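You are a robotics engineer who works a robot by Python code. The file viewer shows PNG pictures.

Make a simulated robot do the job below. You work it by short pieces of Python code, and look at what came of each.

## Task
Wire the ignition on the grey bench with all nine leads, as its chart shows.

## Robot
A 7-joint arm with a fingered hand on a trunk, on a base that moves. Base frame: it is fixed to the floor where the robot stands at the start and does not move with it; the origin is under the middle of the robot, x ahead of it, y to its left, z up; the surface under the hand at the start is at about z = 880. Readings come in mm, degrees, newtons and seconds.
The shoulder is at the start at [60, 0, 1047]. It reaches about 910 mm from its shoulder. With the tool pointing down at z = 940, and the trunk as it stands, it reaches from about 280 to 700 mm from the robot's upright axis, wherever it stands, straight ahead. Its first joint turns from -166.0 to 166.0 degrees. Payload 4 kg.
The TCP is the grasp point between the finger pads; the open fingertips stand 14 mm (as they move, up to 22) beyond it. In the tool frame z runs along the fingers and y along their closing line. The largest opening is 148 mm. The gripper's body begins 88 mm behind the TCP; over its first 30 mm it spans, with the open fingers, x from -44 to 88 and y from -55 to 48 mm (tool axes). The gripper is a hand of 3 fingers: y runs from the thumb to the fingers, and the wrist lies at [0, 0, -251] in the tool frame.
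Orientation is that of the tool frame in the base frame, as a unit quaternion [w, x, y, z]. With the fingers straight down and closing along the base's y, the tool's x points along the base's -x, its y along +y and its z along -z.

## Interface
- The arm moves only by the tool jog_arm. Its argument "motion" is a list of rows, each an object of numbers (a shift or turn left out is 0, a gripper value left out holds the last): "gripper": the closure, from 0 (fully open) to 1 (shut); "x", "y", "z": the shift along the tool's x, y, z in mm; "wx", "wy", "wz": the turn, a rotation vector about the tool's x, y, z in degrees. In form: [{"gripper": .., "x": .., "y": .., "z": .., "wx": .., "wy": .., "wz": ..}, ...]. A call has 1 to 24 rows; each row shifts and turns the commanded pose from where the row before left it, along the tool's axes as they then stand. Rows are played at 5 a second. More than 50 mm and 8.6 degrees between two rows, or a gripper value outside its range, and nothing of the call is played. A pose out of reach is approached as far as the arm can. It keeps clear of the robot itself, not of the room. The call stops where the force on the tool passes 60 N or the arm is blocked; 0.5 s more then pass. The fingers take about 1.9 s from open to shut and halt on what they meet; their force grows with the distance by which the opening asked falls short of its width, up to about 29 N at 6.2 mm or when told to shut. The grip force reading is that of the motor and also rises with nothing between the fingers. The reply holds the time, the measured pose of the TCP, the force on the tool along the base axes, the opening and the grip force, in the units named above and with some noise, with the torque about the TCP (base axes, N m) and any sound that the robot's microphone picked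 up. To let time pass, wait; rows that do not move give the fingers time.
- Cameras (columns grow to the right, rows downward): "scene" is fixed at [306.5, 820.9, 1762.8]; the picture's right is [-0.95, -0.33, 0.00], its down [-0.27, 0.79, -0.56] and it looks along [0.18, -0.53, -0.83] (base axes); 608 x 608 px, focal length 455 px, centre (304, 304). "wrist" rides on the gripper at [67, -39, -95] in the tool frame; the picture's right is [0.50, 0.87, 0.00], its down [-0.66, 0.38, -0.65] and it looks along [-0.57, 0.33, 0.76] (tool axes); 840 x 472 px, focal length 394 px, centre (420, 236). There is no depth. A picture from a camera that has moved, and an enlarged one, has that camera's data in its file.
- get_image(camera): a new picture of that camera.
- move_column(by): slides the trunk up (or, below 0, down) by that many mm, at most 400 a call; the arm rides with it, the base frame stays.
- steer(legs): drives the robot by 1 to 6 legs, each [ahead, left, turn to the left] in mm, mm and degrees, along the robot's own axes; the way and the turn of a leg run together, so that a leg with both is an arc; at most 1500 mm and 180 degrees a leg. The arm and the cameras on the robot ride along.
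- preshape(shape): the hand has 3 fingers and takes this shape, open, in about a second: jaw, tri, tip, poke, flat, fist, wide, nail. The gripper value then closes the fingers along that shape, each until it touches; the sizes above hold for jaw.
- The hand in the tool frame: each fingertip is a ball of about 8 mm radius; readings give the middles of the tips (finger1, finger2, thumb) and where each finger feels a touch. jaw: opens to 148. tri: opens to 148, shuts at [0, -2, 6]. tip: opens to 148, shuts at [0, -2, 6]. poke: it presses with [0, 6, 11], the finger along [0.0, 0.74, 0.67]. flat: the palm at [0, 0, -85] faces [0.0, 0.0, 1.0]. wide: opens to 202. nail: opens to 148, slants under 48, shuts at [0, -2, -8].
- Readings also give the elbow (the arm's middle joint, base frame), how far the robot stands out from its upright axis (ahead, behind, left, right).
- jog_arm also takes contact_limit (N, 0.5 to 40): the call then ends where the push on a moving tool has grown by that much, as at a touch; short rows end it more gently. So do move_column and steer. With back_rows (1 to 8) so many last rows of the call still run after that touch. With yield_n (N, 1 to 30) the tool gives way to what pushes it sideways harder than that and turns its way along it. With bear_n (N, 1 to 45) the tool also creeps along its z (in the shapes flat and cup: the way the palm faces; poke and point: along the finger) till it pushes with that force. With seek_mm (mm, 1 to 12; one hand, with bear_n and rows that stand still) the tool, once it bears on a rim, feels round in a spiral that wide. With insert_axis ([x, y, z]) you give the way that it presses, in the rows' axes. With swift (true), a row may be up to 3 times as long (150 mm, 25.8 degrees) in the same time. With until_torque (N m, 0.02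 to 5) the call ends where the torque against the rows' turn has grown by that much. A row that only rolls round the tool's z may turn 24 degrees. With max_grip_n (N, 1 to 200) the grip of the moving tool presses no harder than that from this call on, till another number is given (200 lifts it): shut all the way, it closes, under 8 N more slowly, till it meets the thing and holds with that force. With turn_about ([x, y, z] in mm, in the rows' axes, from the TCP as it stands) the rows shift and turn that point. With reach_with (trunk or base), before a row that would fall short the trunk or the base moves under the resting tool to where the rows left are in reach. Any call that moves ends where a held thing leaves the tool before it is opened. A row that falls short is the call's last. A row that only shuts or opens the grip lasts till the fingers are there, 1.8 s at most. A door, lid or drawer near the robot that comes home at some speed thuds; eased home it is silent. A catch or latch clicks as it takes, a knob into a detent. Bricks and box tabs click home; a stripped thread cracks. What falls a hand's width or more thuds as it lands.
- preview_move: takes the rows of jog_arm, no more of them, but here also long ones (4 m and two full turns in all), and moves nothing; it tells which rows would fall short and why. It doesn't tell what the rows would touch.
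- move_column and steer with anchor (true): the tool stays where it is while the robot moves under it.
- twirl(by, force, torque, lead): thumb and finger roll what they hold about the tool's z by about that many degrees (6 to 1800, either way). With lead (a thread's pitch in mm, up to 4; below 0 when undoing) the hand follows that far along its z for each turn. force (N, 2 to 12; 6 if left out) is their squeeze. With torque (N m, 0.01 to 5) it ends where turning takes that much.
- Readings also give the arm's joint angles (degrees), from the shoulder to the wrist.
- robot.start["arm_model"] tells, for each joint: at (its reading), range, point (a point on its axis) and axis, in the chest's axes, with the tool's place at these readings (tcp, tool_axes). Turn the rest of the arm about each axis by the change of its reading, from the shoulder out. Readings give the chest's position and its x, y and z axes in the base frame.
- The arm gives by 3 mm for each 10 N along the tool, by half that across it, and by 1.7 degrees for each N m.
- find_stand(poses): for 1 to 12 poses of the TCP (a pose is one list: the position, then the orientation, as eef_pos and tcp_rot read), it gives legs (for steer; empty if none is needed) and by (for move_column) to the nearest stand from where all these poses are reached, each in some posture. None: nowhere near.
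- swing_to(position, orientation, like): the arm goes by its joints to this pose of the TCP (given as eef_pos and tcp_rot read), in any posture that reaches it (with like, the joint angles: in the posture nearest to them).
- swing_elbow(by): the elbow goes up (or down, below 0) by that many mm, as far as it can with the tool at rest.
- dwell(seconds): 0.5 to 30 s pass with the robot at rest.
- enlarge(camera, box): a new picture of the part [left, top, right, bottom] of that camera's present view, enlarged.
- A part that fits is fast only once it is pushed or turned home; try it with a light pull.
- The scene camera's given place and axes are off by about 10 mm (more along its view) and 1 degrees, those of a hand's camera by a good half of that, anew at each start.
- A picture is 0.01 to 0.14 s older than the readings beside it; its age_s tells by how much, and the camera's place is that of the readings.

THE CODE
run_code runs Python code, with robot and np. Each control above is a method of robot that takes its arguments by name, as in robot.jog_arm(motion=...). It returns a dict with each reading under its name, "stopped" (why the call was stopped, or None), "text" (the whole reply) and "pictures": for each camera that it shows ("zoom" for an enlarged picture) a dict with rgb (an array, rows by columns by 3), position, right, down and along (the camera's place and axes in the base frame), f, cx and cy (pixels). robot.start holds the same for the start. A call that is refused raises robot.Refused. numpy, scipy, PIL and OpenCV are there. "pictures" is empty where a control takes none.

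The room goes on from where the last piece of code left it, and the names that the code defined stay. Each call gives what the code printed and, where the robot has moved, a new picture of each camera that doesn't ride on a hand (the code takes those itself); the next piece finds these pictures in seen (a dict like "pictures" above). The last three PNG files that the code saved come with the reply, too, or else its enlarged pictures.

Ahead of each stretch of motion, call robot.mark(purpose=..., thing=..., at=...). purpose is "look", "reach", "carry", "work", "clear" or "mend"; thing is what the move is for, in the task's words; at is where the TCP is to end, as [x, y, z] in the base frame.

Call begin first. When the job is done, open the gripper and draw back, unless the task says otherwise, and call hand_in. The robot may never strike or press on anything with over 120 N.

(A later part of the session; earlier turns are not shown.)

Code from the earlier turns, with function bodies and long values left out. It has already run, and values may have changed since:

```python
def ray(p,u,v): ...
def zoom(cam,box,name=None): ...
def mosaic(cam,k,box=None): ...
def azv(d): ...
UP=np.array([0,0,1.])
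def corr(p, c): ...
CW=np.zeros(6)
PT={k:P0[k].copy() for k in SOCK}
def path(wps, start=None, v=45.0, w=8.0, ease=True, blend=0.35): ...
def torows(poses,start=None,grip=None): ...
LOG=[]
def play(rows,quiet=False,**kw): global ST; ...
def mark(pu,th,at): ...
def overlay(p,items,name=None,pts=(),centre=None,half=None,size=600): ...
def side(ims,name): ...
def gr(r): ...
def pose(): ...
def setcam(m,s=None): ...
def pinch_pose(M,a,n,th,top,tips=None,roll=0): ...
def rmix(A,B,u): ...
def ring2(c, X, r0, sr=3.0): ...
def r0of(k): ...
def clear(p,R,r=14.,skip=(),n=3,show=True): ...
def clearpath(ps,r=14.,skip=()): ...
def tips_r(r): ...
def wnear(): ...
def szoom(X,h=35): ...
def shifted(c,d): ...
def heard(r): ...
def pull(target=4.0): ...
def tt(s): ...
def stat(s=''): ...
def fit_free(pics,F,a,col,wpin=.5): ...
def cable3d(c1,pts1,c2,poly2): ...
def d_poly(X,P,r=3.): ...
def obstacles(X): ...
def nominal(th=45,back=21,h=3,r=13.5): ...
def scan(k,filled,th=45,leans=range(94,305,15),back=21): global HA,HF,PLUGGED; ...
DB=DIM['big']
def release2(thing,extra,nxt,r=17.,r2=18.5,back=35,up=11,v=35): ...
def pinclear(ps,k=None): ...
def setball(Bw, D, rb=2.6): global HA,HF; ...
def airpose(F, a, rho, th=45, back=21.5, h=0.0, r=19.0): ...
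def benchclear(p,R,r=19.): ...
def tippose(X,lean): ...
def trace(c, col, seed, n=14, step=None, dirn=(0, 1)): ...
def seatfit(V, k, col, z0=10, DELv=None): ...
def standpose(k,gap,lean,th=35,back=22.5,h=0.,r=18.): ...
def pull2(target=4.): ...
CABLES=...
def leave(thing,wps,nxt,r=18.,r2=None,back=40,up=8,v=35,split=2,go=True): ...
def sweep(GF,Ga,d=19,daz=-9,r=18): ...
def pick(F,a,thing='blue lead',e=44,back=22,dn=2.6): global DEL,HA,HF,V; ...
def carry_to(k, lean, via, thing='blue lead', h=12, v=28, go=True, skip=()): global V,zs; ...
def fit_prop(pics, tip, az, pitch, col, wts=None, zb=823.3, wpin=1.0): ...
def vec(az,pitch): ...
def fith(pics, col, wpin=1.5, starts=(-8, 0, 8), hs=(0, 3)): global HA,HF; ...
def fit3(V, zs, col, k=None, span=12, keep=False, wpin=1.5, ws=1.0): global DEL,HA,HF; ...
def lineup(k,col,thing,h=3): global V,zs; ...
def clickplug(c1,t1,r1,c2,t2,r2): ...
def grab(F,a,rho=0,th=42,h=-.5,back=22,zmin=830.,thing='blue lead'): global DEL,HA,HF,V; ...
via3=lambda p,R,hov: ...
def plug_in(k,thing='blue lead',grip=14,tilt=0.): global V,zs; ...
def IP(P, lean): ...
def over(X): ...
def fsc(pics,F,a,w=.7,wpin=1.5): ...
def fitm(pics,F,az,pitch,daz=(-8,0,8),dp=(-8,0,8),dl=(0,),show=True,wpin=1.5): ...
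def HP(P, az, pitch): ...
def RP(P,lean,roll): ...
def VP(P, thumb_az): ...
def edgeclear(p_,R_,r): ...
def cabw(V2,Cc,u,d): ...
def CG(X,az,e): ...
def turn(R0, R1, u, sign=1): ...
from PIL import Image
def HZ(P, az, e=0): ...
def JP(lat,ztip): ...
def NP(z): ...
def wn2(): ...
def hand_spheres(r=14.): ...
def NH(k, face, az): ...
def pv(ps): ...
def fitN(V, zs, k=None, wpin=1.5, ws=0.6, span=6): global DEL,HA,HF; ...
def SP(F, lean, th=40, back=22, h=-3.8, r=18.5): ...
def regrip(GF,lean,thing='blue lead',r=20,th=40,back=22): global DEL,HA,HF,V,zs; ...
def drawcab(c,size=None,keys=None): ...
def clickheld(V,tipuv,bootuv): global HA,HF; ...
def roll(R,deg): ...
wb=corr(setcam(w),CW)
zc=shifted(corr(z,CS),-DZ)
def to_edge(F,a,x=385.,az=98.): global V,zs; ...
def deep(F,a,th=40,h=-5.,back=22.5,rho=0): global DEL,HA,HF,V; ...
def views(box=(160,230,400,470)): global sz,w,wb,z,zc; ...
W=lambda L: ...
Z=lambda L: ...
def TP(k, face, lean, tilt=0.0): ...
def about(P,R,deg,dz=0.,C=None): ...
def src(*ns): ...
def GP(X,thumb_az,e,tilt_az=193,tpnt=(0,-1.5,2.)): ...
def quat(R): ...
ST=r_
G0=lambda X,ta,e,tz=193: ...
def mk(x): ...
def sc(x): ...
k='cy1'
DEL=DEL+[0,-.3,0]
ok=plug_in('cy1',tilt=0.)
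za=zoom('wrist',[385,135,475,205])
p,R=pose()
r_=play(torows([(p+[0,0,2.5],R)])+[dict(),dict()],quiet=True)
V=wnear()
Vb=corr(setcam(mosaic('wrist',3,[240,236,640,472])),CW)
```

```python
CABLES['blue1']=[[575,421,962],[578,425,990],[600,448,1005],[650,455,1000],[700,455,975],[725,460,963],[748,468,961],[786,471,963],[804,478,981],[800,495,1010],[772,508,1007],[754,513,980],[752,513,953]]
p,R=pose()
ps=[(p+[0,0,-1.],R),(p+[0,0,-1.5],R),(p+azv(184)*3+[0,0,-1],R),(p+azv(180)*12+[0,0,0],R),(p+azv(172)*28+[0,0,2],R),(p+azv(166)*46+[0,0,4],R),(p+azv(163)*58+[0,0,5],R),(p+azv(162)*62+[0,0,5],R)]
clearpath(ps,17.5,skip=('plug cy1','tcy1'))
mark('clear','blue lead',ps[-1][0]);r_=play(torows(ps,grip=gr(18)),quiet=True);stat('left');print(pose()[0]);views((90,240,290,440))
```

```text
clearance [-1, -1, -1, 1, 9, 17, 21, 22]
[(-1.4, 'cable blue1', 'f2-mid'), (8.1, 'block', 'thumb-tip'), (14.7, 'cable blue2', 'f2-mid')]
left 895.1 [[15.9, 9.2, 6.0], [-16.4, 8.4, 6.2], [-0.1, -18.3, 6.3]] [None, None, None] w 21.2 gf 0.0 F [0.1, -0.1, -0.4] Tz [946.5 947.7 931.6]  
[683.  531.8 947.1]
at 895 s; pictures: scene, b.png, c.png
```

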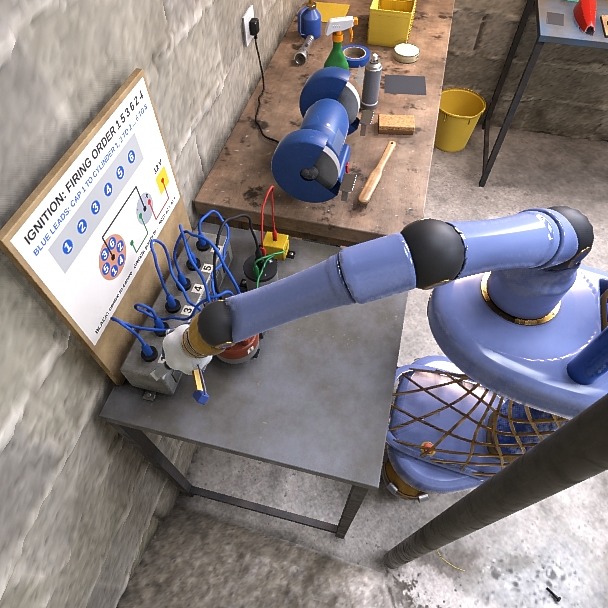

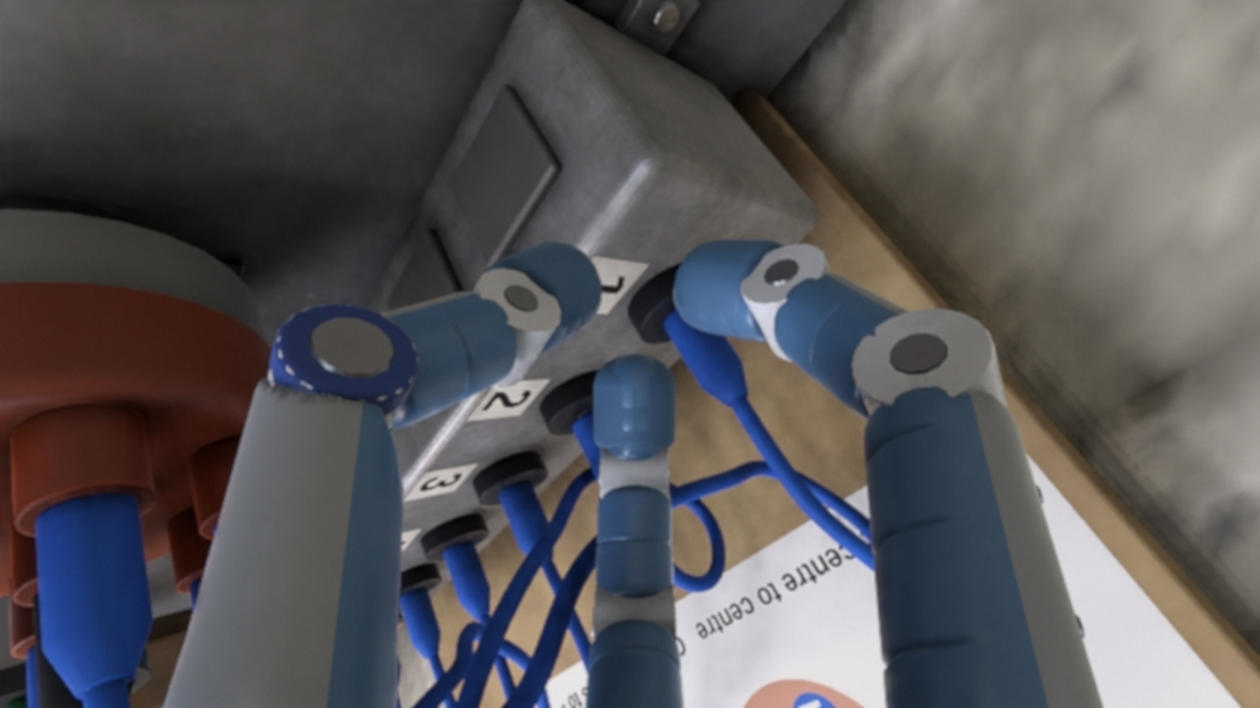

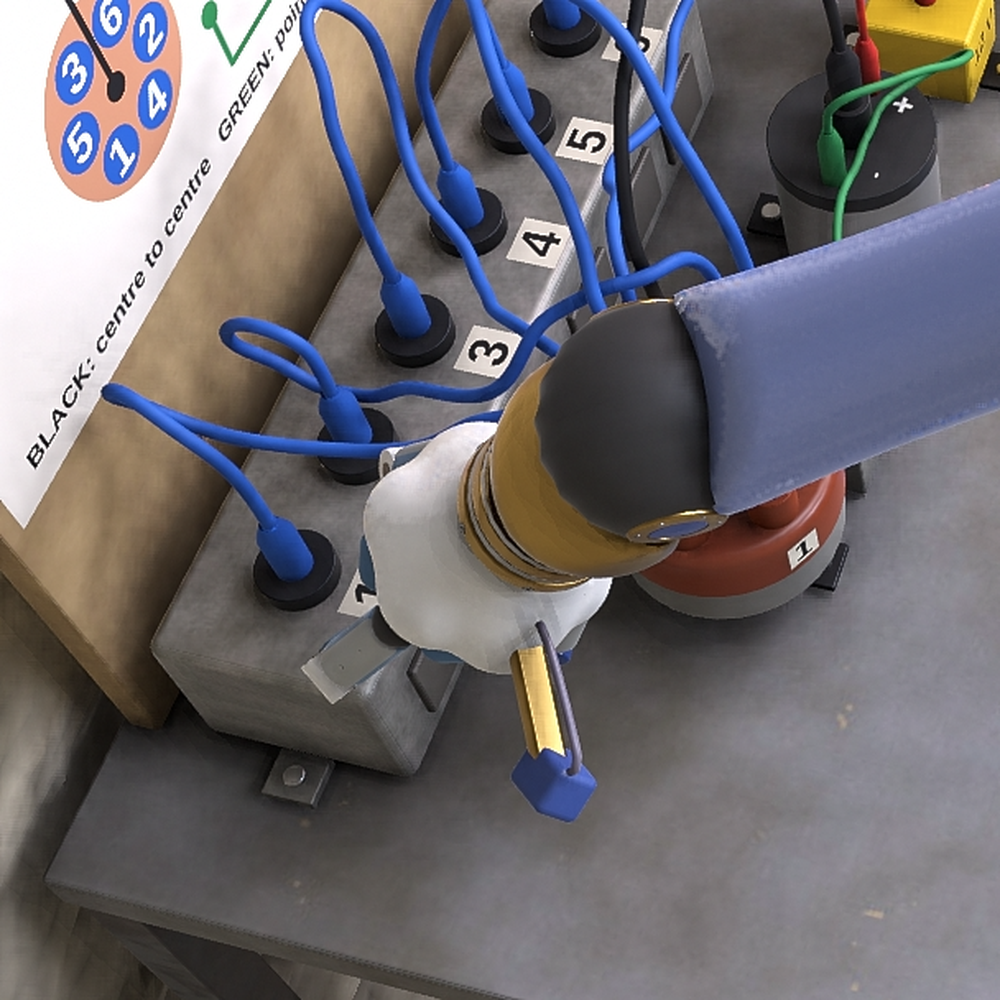

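```python
A=cable3d(wb,W([(860,525),(810,490),(765,468),(720,480),(680,495),(590,550),(560,610),(535,670),(517,705)]),zc,Z([(108,391),(160,412),(220,436),(290,445),(350,451),(400,446),(440,430),(500,415),(540,405)]))
B=cable3d(wb,W([(590,478),(555,530),(510,600),(480,665),(468,705)]),zc,Z([(330,392),(370,396),(410,388),(460,398),(495,392),(520,360),(545,320),(590,295)]))
za=zoom('wrist',[250,270,400,420]);zb_=zoom('wrist',[0,260,150,420])
g_=lambda z_:Image.fromarray(np.clip((z_['rgb']/255.)**.65*255,0,255).astype(np.uint8))
g_(za).resize((900,900),Image.LANCZOS).save('a.png');print(za['rgb'].shape)
side([Image.fromarray(szoom(PT[k_]+[0,0,8],10)['rgb']).resize((380,380)) for k_ in('cy1','cy2','cy3','cy4')],'b.png')
```

```text
[ 809.6  500.1 1001.6] 0.1
[805.6 492.8 981.9] 0.1
[790.8 488.7 967.6] 0.1
[762.2 485.7 966.7] 0.1
[741.2 482.  967. ] 0.1
[705.1 470.8 972. ] 0.0
[690.1 466.9 983.3] 0.1
[676.9 466.  993.4] 0.1
[669.7 464.8 998.1] 0.3
[752.3 440.4 938.4] 0.1
[726.1 438.6 954.2] 0.2
[693.5 444.7 972.3] 0.1
[677.3 445.5 985.2] 0.1
[671.9 443.2 992.3] 0.0
(472, 840, 3)
at 895 s; pictures: a.png, b.png
```

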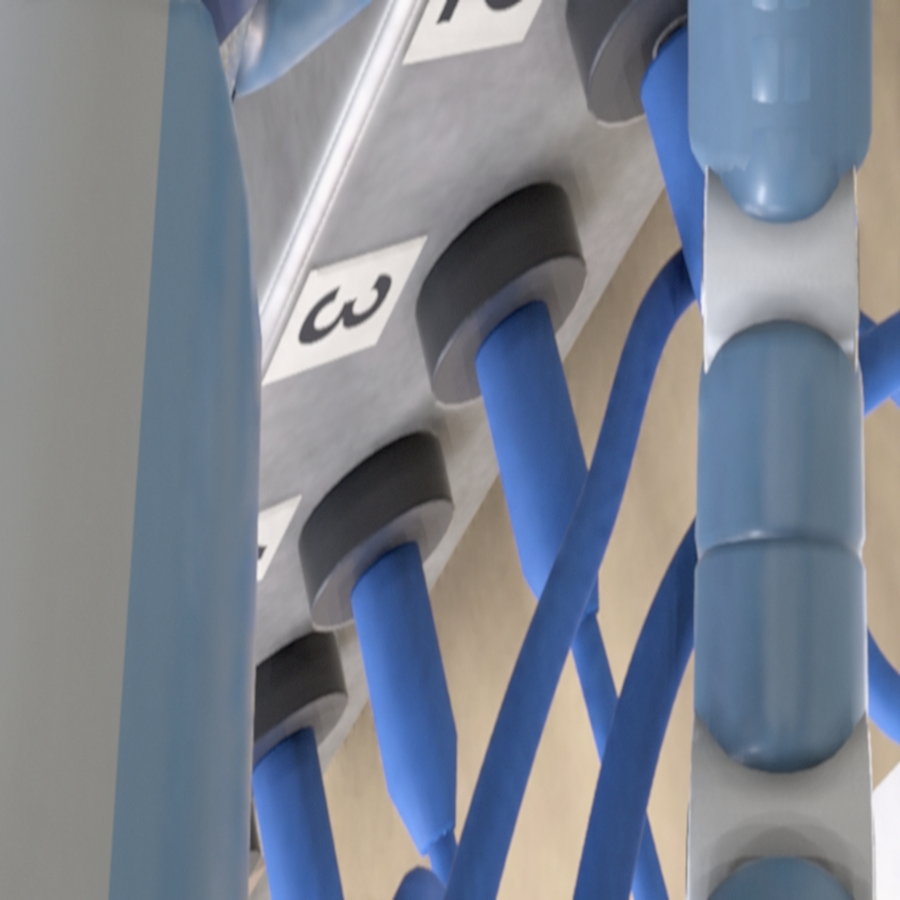

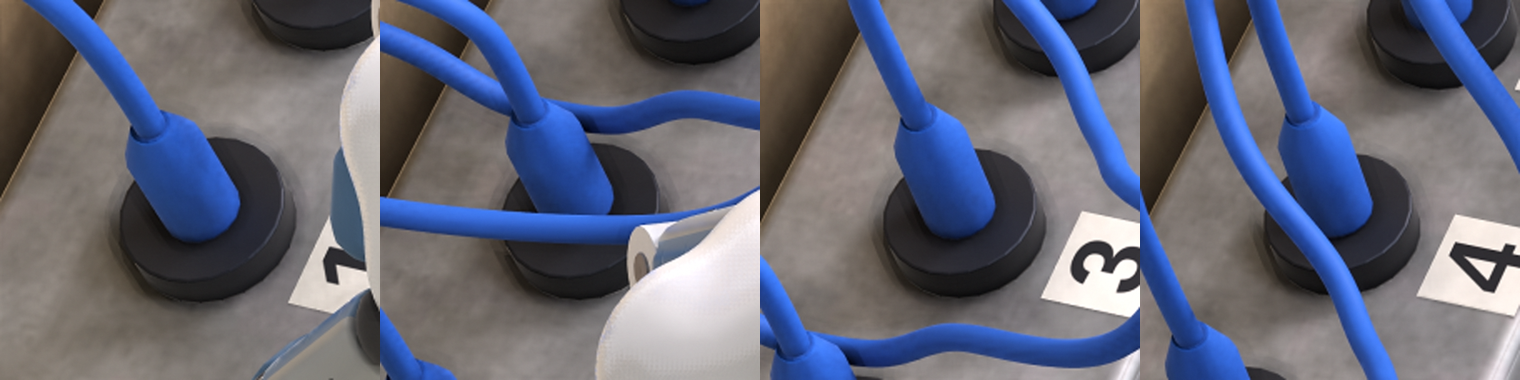

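```python
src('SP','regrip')
CABLES['blue1']=[[575,421,962],[580,428,990],[605,452,1008],[645,462,1008],[670,465,998],[690,467,983],[705,471,972],[741,482,967],[762,486,967],[791,489,968],[806,493,982],[810,500,1002],[795,508,1012],[772,512,1000],[755,513,975],[752,513,953]]
CABLES['blue2']=[[612,366,962],[613,370,995],[617,392,1035],[629,422,1047],[650,432,1025],[672,443,994],[693,445,972],[726,439,954],[752,440,938],[780,441,943],[796,445,965],[788,450,990],[768,451,980],[757,451,955]]
k='cy2';DEL=np.array([0.1,1.6,-1.6])
def GR(lean,th,back,h=-3.,r=18.): return pinch_pose(PT[k]-DEL+[0,0,2+back]+azv(lean)*h,-UP,azv(lean),th,'thumb',tips_r(r))
for th in(30,34):
    for lean in(168,176,184,192):
        g=GR(lean,th,22);print(th,lean,int(np.linalg.norm(g[0]-251*g[1][:,2]-[49,172,1146])),end=' ');clear(*g,r=17,n=6,skip=('t'+k,'plug '+k))
```

```text
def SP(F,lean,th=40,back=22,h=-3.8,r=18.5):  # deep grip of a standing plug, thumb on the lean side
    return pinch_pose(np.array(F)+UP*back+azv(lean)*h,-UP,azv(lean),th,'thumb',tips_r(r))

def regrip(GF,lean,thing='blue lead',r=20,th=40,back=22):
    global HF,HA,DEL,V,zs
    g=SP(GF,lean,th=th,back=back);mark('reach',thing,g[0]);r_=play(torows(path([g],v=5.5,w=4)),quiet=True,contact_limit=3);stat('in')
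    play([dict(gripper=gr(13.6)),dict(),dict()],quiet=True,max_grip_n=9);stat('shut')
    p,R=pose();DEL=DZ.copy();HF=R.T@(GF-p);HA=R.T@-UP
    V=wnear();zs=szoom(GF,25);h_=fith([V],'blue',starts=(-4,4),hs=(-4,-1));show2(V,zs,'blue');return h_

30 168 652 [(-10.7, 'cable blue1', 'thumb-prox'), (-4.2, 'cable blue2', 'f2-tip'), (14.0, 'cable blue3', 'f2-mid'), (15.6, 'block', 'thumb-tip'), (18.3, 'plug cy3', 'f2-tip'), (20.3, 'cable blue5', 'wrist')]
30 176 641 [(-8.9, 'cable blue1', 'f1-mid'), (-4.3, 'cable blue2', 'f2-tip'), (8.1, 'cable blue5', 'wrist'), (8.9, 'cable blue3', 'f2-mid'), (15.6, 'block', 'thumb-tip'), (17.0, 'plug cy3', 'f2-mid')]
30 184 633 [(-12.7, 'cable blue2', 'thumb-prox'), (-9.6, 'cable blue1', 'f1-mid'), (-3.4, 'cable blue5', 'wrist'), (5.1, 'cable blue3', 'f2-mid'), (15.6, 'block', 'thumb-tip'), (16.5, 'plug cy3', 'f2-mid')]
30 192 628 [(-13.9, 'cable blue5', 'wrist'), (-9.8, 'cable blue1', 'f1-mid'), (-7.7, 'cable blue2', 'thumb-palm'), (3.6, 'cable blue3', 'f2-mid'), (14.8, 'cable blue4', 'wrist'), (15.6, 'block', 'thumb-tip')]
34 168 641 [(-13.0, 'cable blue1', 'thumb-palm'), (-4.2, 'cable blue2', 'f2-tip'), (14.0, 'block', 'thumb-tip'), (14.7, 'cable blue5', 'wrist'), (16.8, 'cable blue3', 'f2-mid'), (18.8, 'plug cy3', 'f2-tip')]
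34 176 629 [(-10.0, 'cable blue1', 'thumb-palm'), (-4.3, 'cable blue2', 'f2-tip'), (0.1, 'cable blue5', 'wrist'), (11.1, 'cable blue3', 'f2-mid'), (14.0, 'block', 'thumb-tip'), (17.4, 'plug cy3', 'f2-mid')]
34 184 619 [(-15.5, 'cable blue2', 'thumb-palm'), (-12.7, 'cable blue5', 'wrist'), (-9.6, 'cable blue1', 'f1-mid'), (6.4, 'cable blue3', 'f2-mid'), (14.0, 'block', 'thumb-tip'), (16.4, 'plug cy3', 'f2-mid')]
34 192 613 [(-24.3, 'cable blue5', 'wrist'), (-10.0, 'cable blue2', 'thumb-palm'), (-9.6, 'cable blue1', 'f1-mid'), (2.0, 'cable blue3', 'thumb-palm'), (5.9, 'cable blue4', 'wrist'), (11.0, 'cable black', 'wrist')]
at 895 s; pictures: none, as the robot has not moved
```

```python
lean=176;g=GR(lean,28,23);p,R=pose();pre=(g[0]+azv(lean)*10+[0,0,26],g[1])
wps=[(p+[0,0,45],R),(np.array([705,505,1022.]),rmix(R,g[1],.5)),(np.array([730,456,1015.]),g[1]),pre]
ps=path(wps,v=20,w=5);clearpath(ps,18);cab=tuple('cable '+c_ for c_ in CABLES);clearpath(ps+[g],18,skip=cab+('plug cy2','tcy2'));t=pv(ps+[g,(g[0]-[0,0,10],g[1])]);print(t)
for q_ in ps[2:]: clear(*q_,18,n=2)
```

```text
clearance [16, 25, 31, 35, 31, 23, 13, 9, 2, -6, -4, -4]
[(-5.9, 'cable blue1', 'thumb-mid'), (0.6, 'cable blue2', 'thumb-mid'), (24.1, 'cable blue5', 'palm')]
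clearance [41, 50, 57, 62, 66, 65, 62, 62, 55, 42, 36, 33, 16]
[(16.5, 'plug cy3', 'f2-tip'), (16.9, 'block', 'thumb-tip'), (20.3, 'plug cy1', 'f1-mid')]
every row is in reach
[(31.1, 'cable blue1', 'f2-tip'), (51.2, 'cable blue2', 'f2-mid')]
[(35.4, 'cable blue1', 'f2-tip'), (52.6, 'cable blue2', 'f2-tip')]
[(31.2, 'cable blue1', 'thumb-tip'), (53.5, 'cable blue2', 'thumb-tip')]
[(22.6, 'cable blue1', 'thumb-tip'), (43.5, 'cable blue2', 'thumb-tip')]
[(13.3, 'cable blue1', 'thumb-mid'), (31.2, 'cable blue2', 'thumb-mid')]
[(9.2, 'cable blue1', 'thumb-mid'), (19.4, 'cable blue2', 'thumb-mid')]
[(2.1, 'cable blue1', 'thumb-mid'), (9.3, 'cable blue2', 'thumb-mid')]
[(-5.9, 'cable blue1', 'thumb-mid'), (0.6, 'cable blue2', 'thumb-mid')]
[(-4.1, 'cable blue1', 'thumb-prox'), (-3.1, 'cable blue2', 'thumb-mid')]
[(-4.0, 'cable blue2', 'thumb-mid'), (-3.6, 'cable blue1', 'thumb-prox')]
at 895 s; pictures: scene
```

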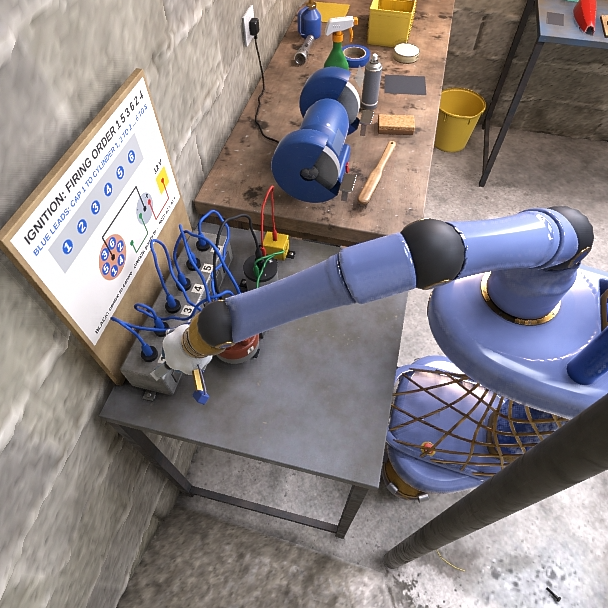

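```python
mark('mend','blue lead (plug in cylinder 2 stands 2 mm proud)',g[0]);r_=play(torows(ps),quiet=True);stat('pre');print(pose()[0],pre[0],ST['joint angles'])
views((90,240,290,440));V=wnear();overlay(shifted(V,DEL),[(PT[k]+[0,0,2],-UP,DB)],'a.png',pts=[PT[k]],centre=PT[k]+[0,0,15],half=40)
```

```text
pre 897.9 [[15.9, 9.2, 6.0], [-16.4, 8.4, 6.2], [-0.1, -18.3, 6.3]] [None, None, None] w 21.2 gf 0.1 F [-1.1, 0.8, 0.0] Tz [965.7 965.1 952.6]  
[739.  448.3 966.7] [738.4 450.7 968.3] [-34.8, 67.8, -24.4, 41.4, 9.9, 48.9, 29.1]
at 898 s; pictures: scene, b.png, c.png, a.png
```

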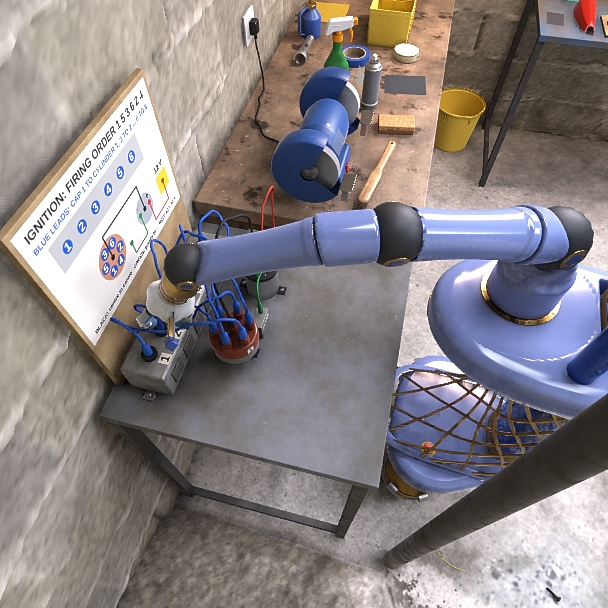

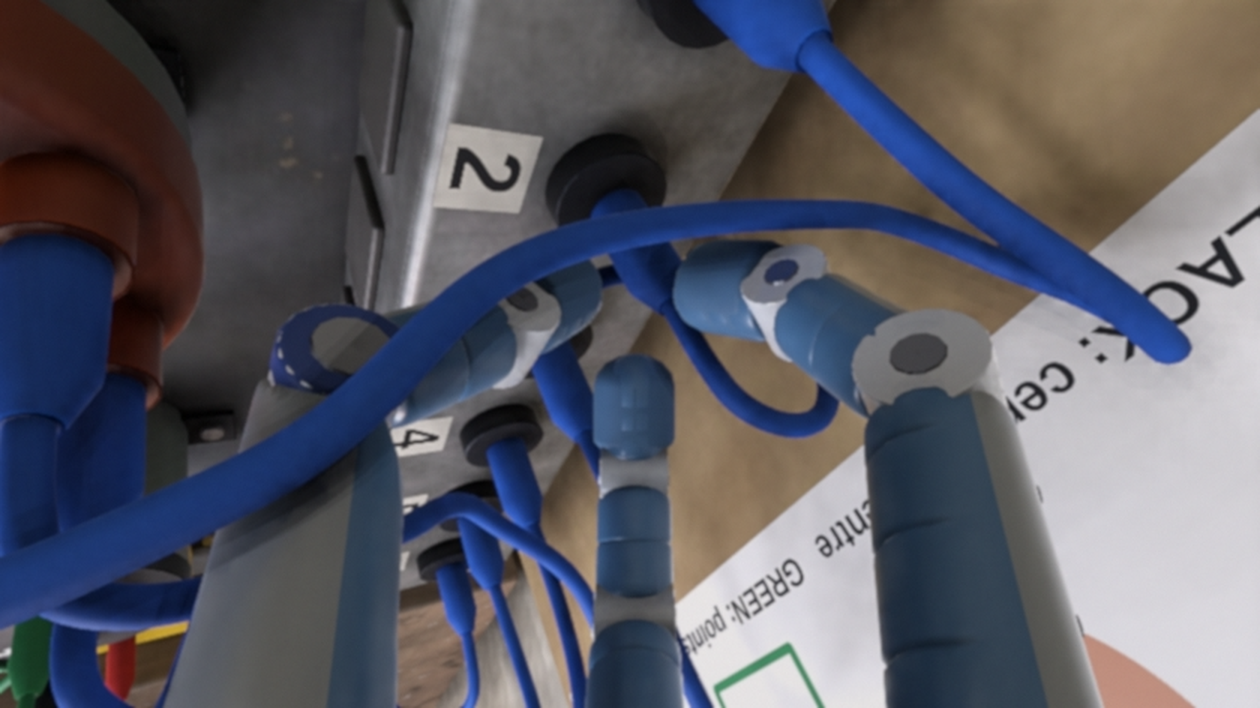

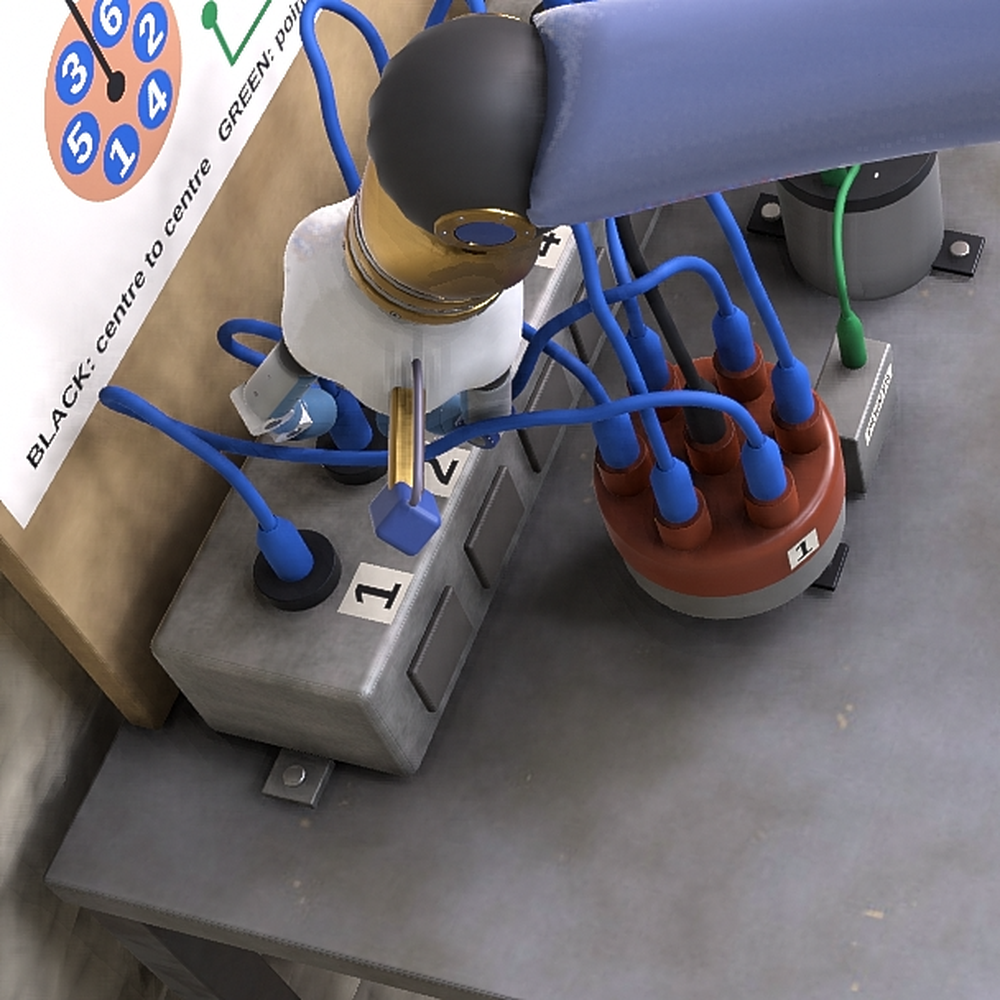

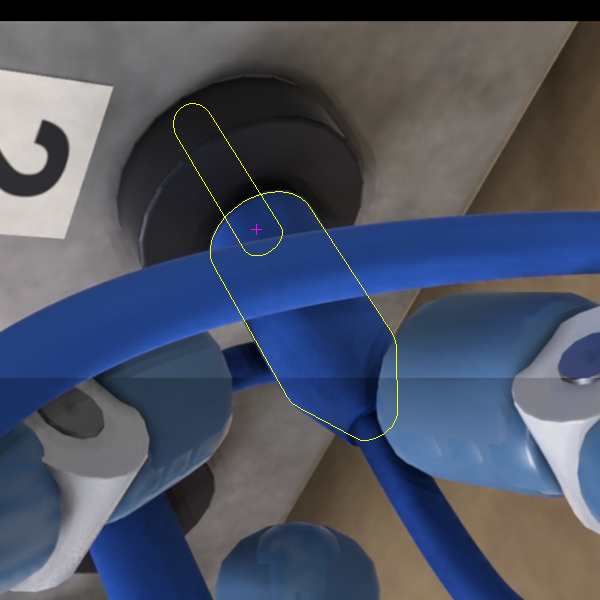

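```python
ps=path([(g[0]+[-1,0,13],g[1]),g],v=5.5,w=4);r_=play(torows(ps),quiet=True,contact_limit=7);stat('in');print(pose()[0],g[0])
if not r_['stopped']:
    play([dict(gripper=gr(12.)),dict(),dict()],quiet=True,max_grip_n=14);stat('shut')
views((90,240,290,440));V=wnear();overlay(shifted(V,DEL),[(PT[k]+[0,0,2],-UP,DB)],'a.png',pts=[PT[k]],centre=PT[k]+[0,0,15],half=40)
```

```text
in 899.6 [[15.9, 9.2, 6.0], [-16.4, 8.4, 6.2], [-0.1, -18.3, 6.3]] [None, None, None] w 21.2 gf 0.1 F [-0.2, 0.0, -0.4] Tz [941.5 940.9 928.3]  
[747.6 450.4 942.5] [748.4 450.  942.3]
shut 901.1 [[11.4, 5.7, 5.0], [-13.2, 5.8, 5.8], [-0.3, -9.4, 4.1]] [[7.6, 5.5, 6.2], [-8.0, 7.1, 4.7], [1.6, -4.2, 5.9]] w 11.7 gf 13.7 F [0.3, -0.8, 0.6] Tz [941.5 940.7 935.1]
at 901 s; pictures: scene, b.png, c.png, a.png
```

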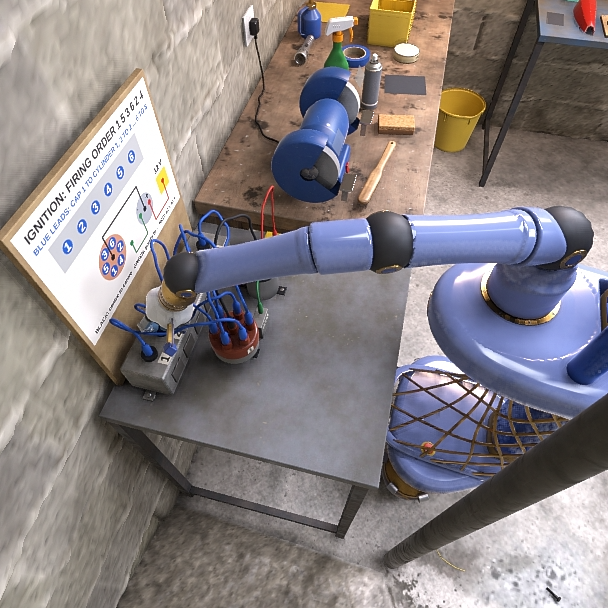

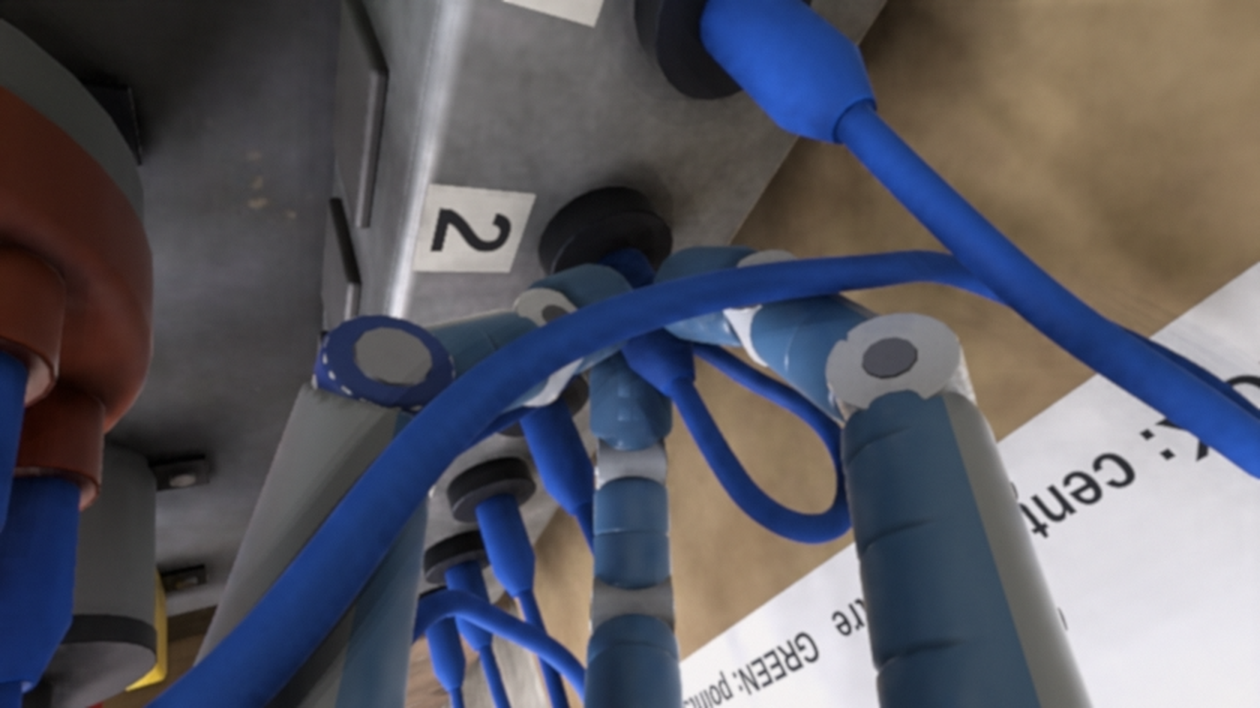

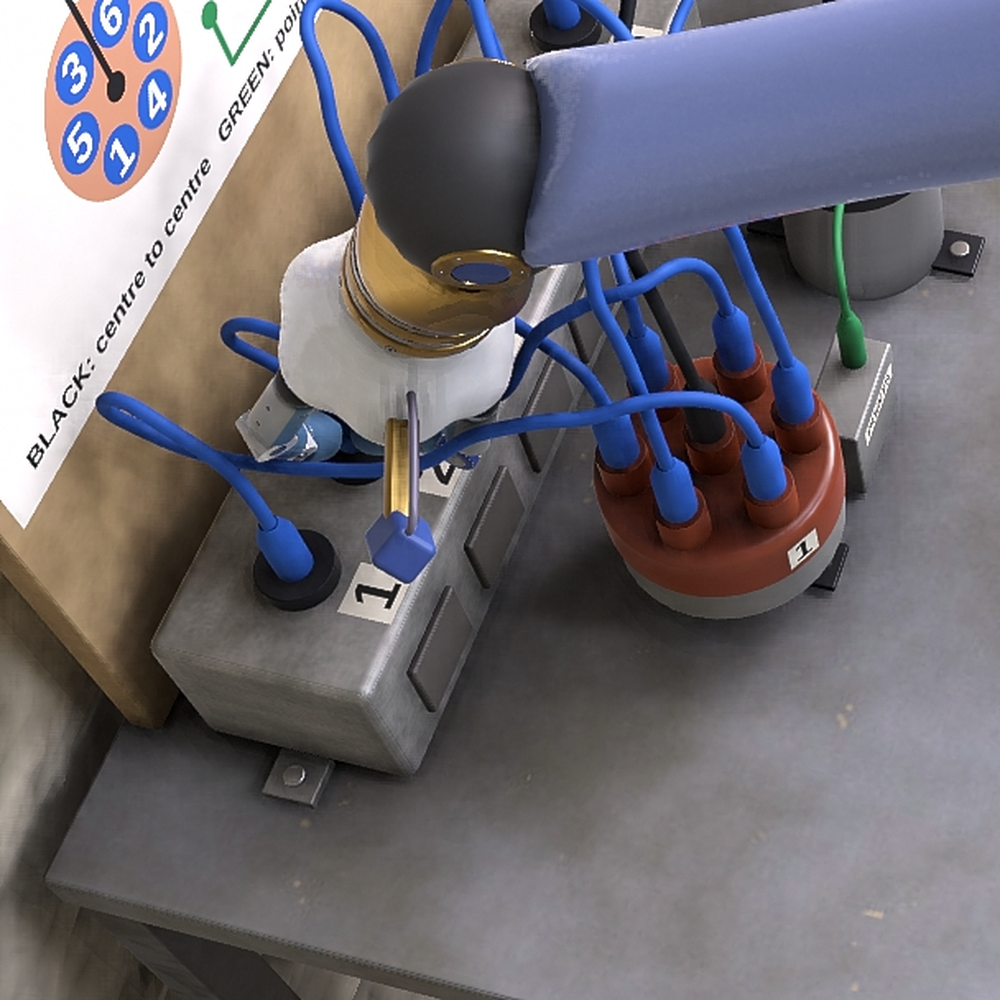

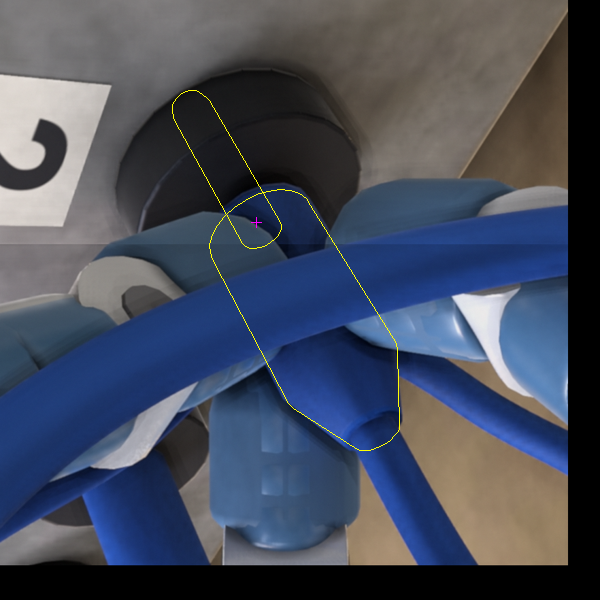

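```python
box=[370,115,470,190];zA=zoom('wrist',box)
mark('work','blue lead (plug in cylinder 2)',pose()[0]-[0,0,3])
p,R=pose();z0=p[2]
r_=play(torows([(p-[0,0,d_],R) for d_ in(2,4,6,8)]),quiet=True,contact_limit=16,max_grip_n=14);print('down',round(z0-pose()[0][2],1),r_['eef_pos'],r_['force'],heard(r_),r_['stopped'])
for i in range(4):
    if r_['force'][2]>15 or r_['stopped']: break
    p,R=pose();r_=play(torows([(p-[0,0,1.5],R),(p-[0,0,3],R)]),quiet=True,contact_limit=10);print('down',round(z0-pose()[0][2],1),r_['eef_pos'],r_['force'],heard(r_),r_['stopped'])
stat();zB=zoom('wrist',box);side([g_(zA),g_(zB)],'a.png')
```

```text
down 3.8 [750.1, 450.8, 940.2] [-0.6, -1.8, 10.1]  None
down 3.4 [748.4, 450.4, 939.7] [-1.8, -2.4, 13.2]  None
down 3.6 [748.0, 450.5, 939.2] [-1.8, -2.1, 16.9]  None
 903.6 [[11.4, 5.7, 5.0], [-12.8, 6.8, 6.3], [-0.6, -7.0, 2.8]] [[6.9, 6.7, 6.2], [-7.8, 7.5, 4.4], [1.2, -2.9, 6.1]] w 12.0 gf 13.7 F [-1.8, -2.1, 16.9] Tz [937.9 937.3 933.7]
at 904 s; pictures: scene, a.png
```

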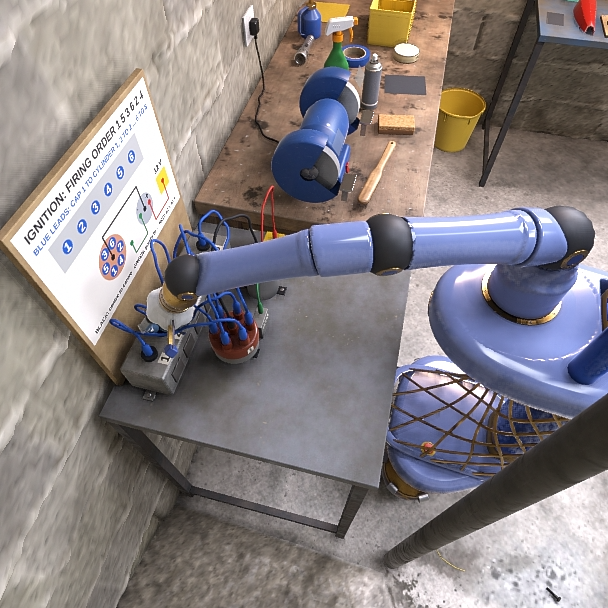

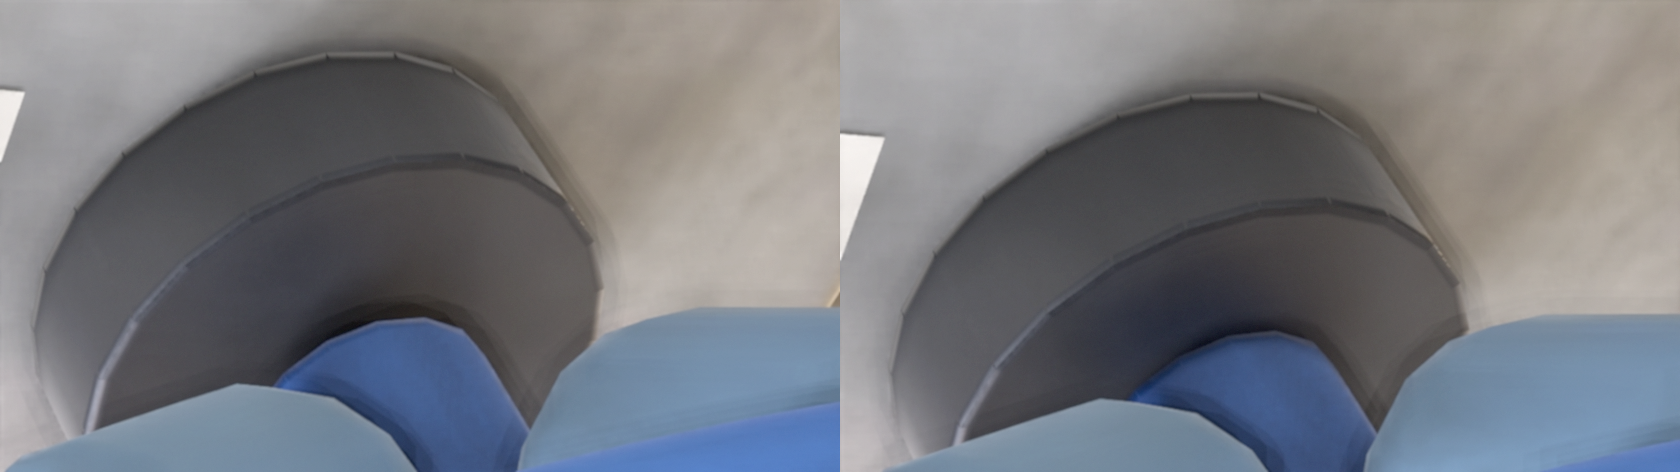

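```python
r_=pull(3.5)
if r_['force'][2]>-3.3:
    p,R=pose();r_=play(torows([(p+[0,0,2.],R)])+[dict(),dict()],quiet=True);print('more',r_['force'],r_.get('mean force'))
stat();print(r_['eef_pos']);zC=zoom('wrist',box);side([g_(zB),g_(zC)],'a.png');views((90,240,290,440))
```

```text
pull: up -1.5 F [-0.8, -0.7, 0.7] [0.82, -0.86, 0.74]  
more [-0.4, -1.5, 0.8] [-0.17, -1.57, 0.04]
 906.1 [[12.1, 4.3, 5.2], [-14.0, 6.2, 6.1], [-0.3, -9.2, 4.4]] [[6.5, 5.1, 5.8], [-7.7, 5.7, 4.1], [-0.4, -3.6, 7.3]] w 11.3 gf 14.4 F [-0.4, -1.5, 0.8] Tz [937.8 938.  932.3]  
[750.0, 451.9, 940.3]
at 906 s; pictures: scene, a.png, b.png, c.png
```

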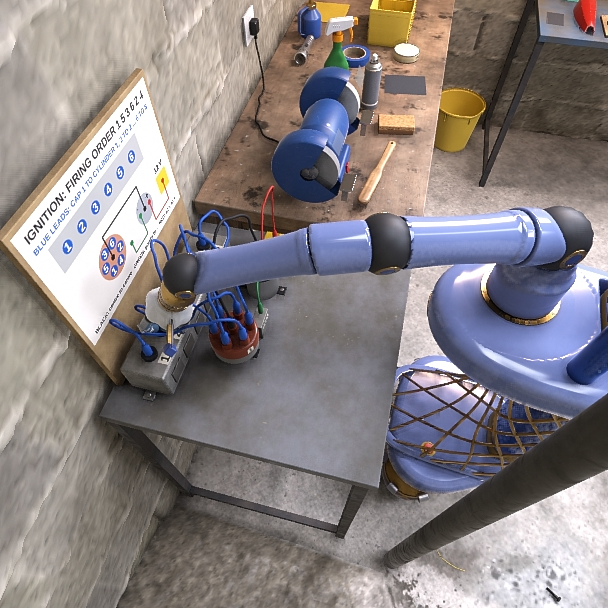

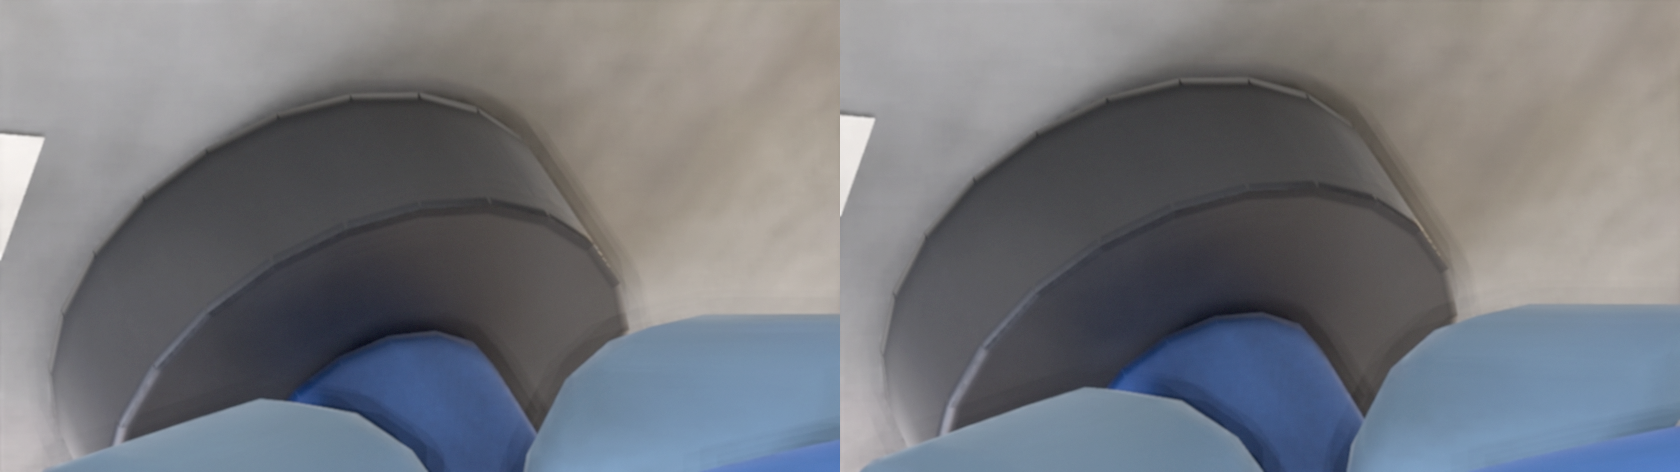

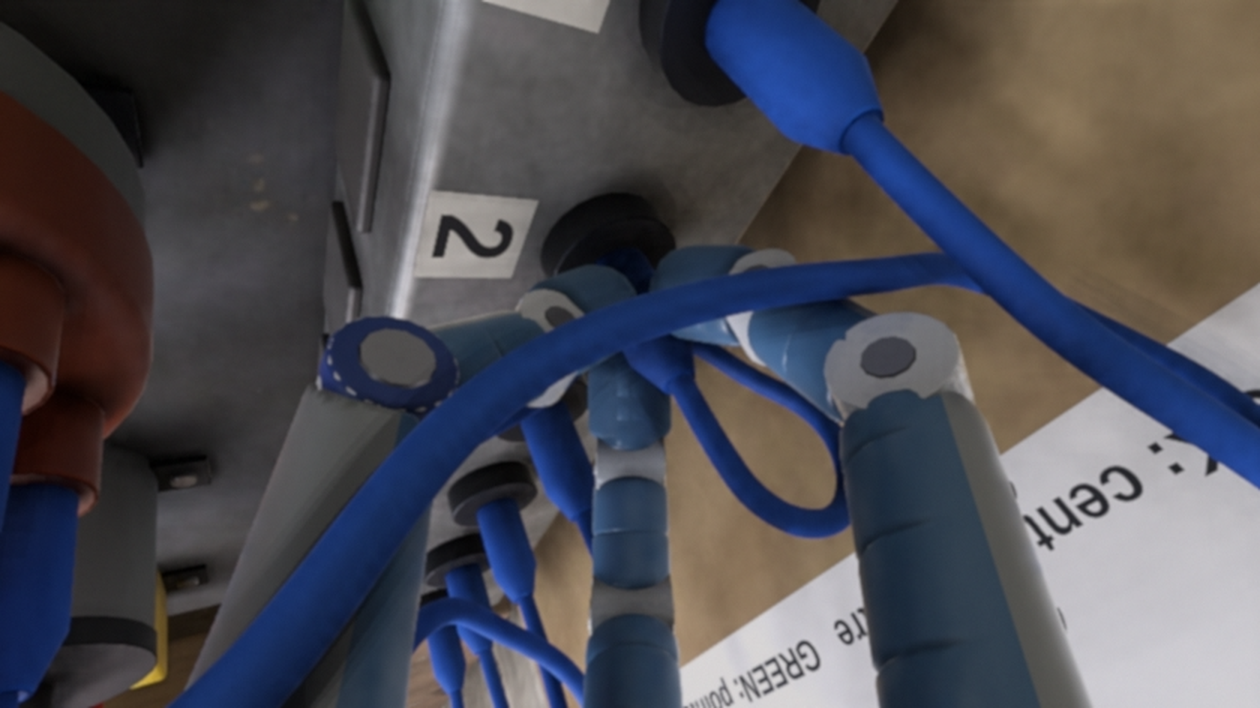

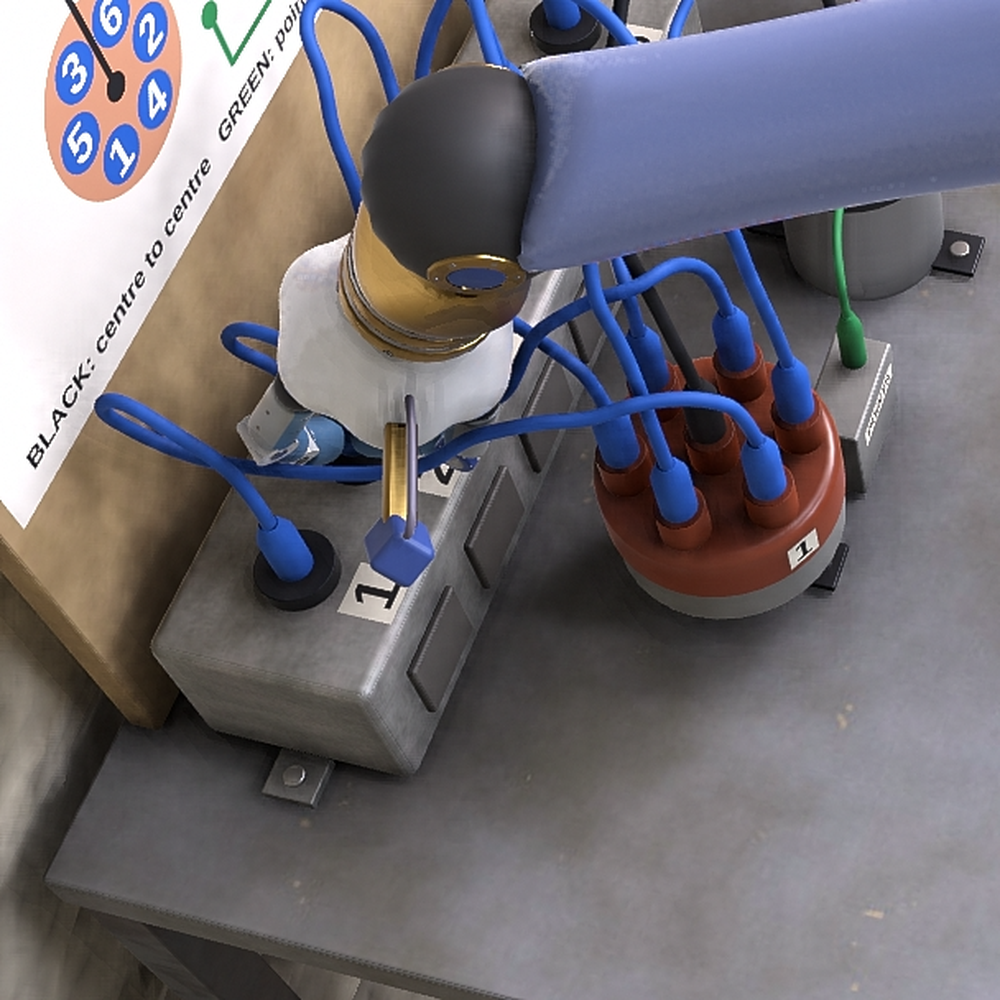

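```python
for d_ in(4.,2.,2.):
    p,R=pose();r_=play(torows([(p+[0,0,d_/2],R),(p+[0,0,d_],R)])+[dict(),dict()],quiet=True);print('pull',r_['force'],r_.get('mean force'),r_['eef_pos'],heard(r_))
    if r_['mean force'][2]<-3.4: break
stat();zC=zoom('wrist',box);side([g_(zB),g_(zC)],'a.png')
```

```text
pull [-0.9, -0.3, -5.5] [-0.52, -0.82, -5.39] [749.3, 452.1, 943.5] 
 906.9 [[12.2, 3.6, 5.4], [-11.9, 5.5, 6.6], [-0.3, -9.2, 4.4]] [[7.0, 3.6, 4.8], [-7.3, 4.0, 5.4], [-0.2, -5.7, 7.0]] w 10.7 gf 13.6 F [-0.9, -0.3, -5.5] Tz [940.2 940.1 935.2]
at 907 s; pictures: scene, a.png
```

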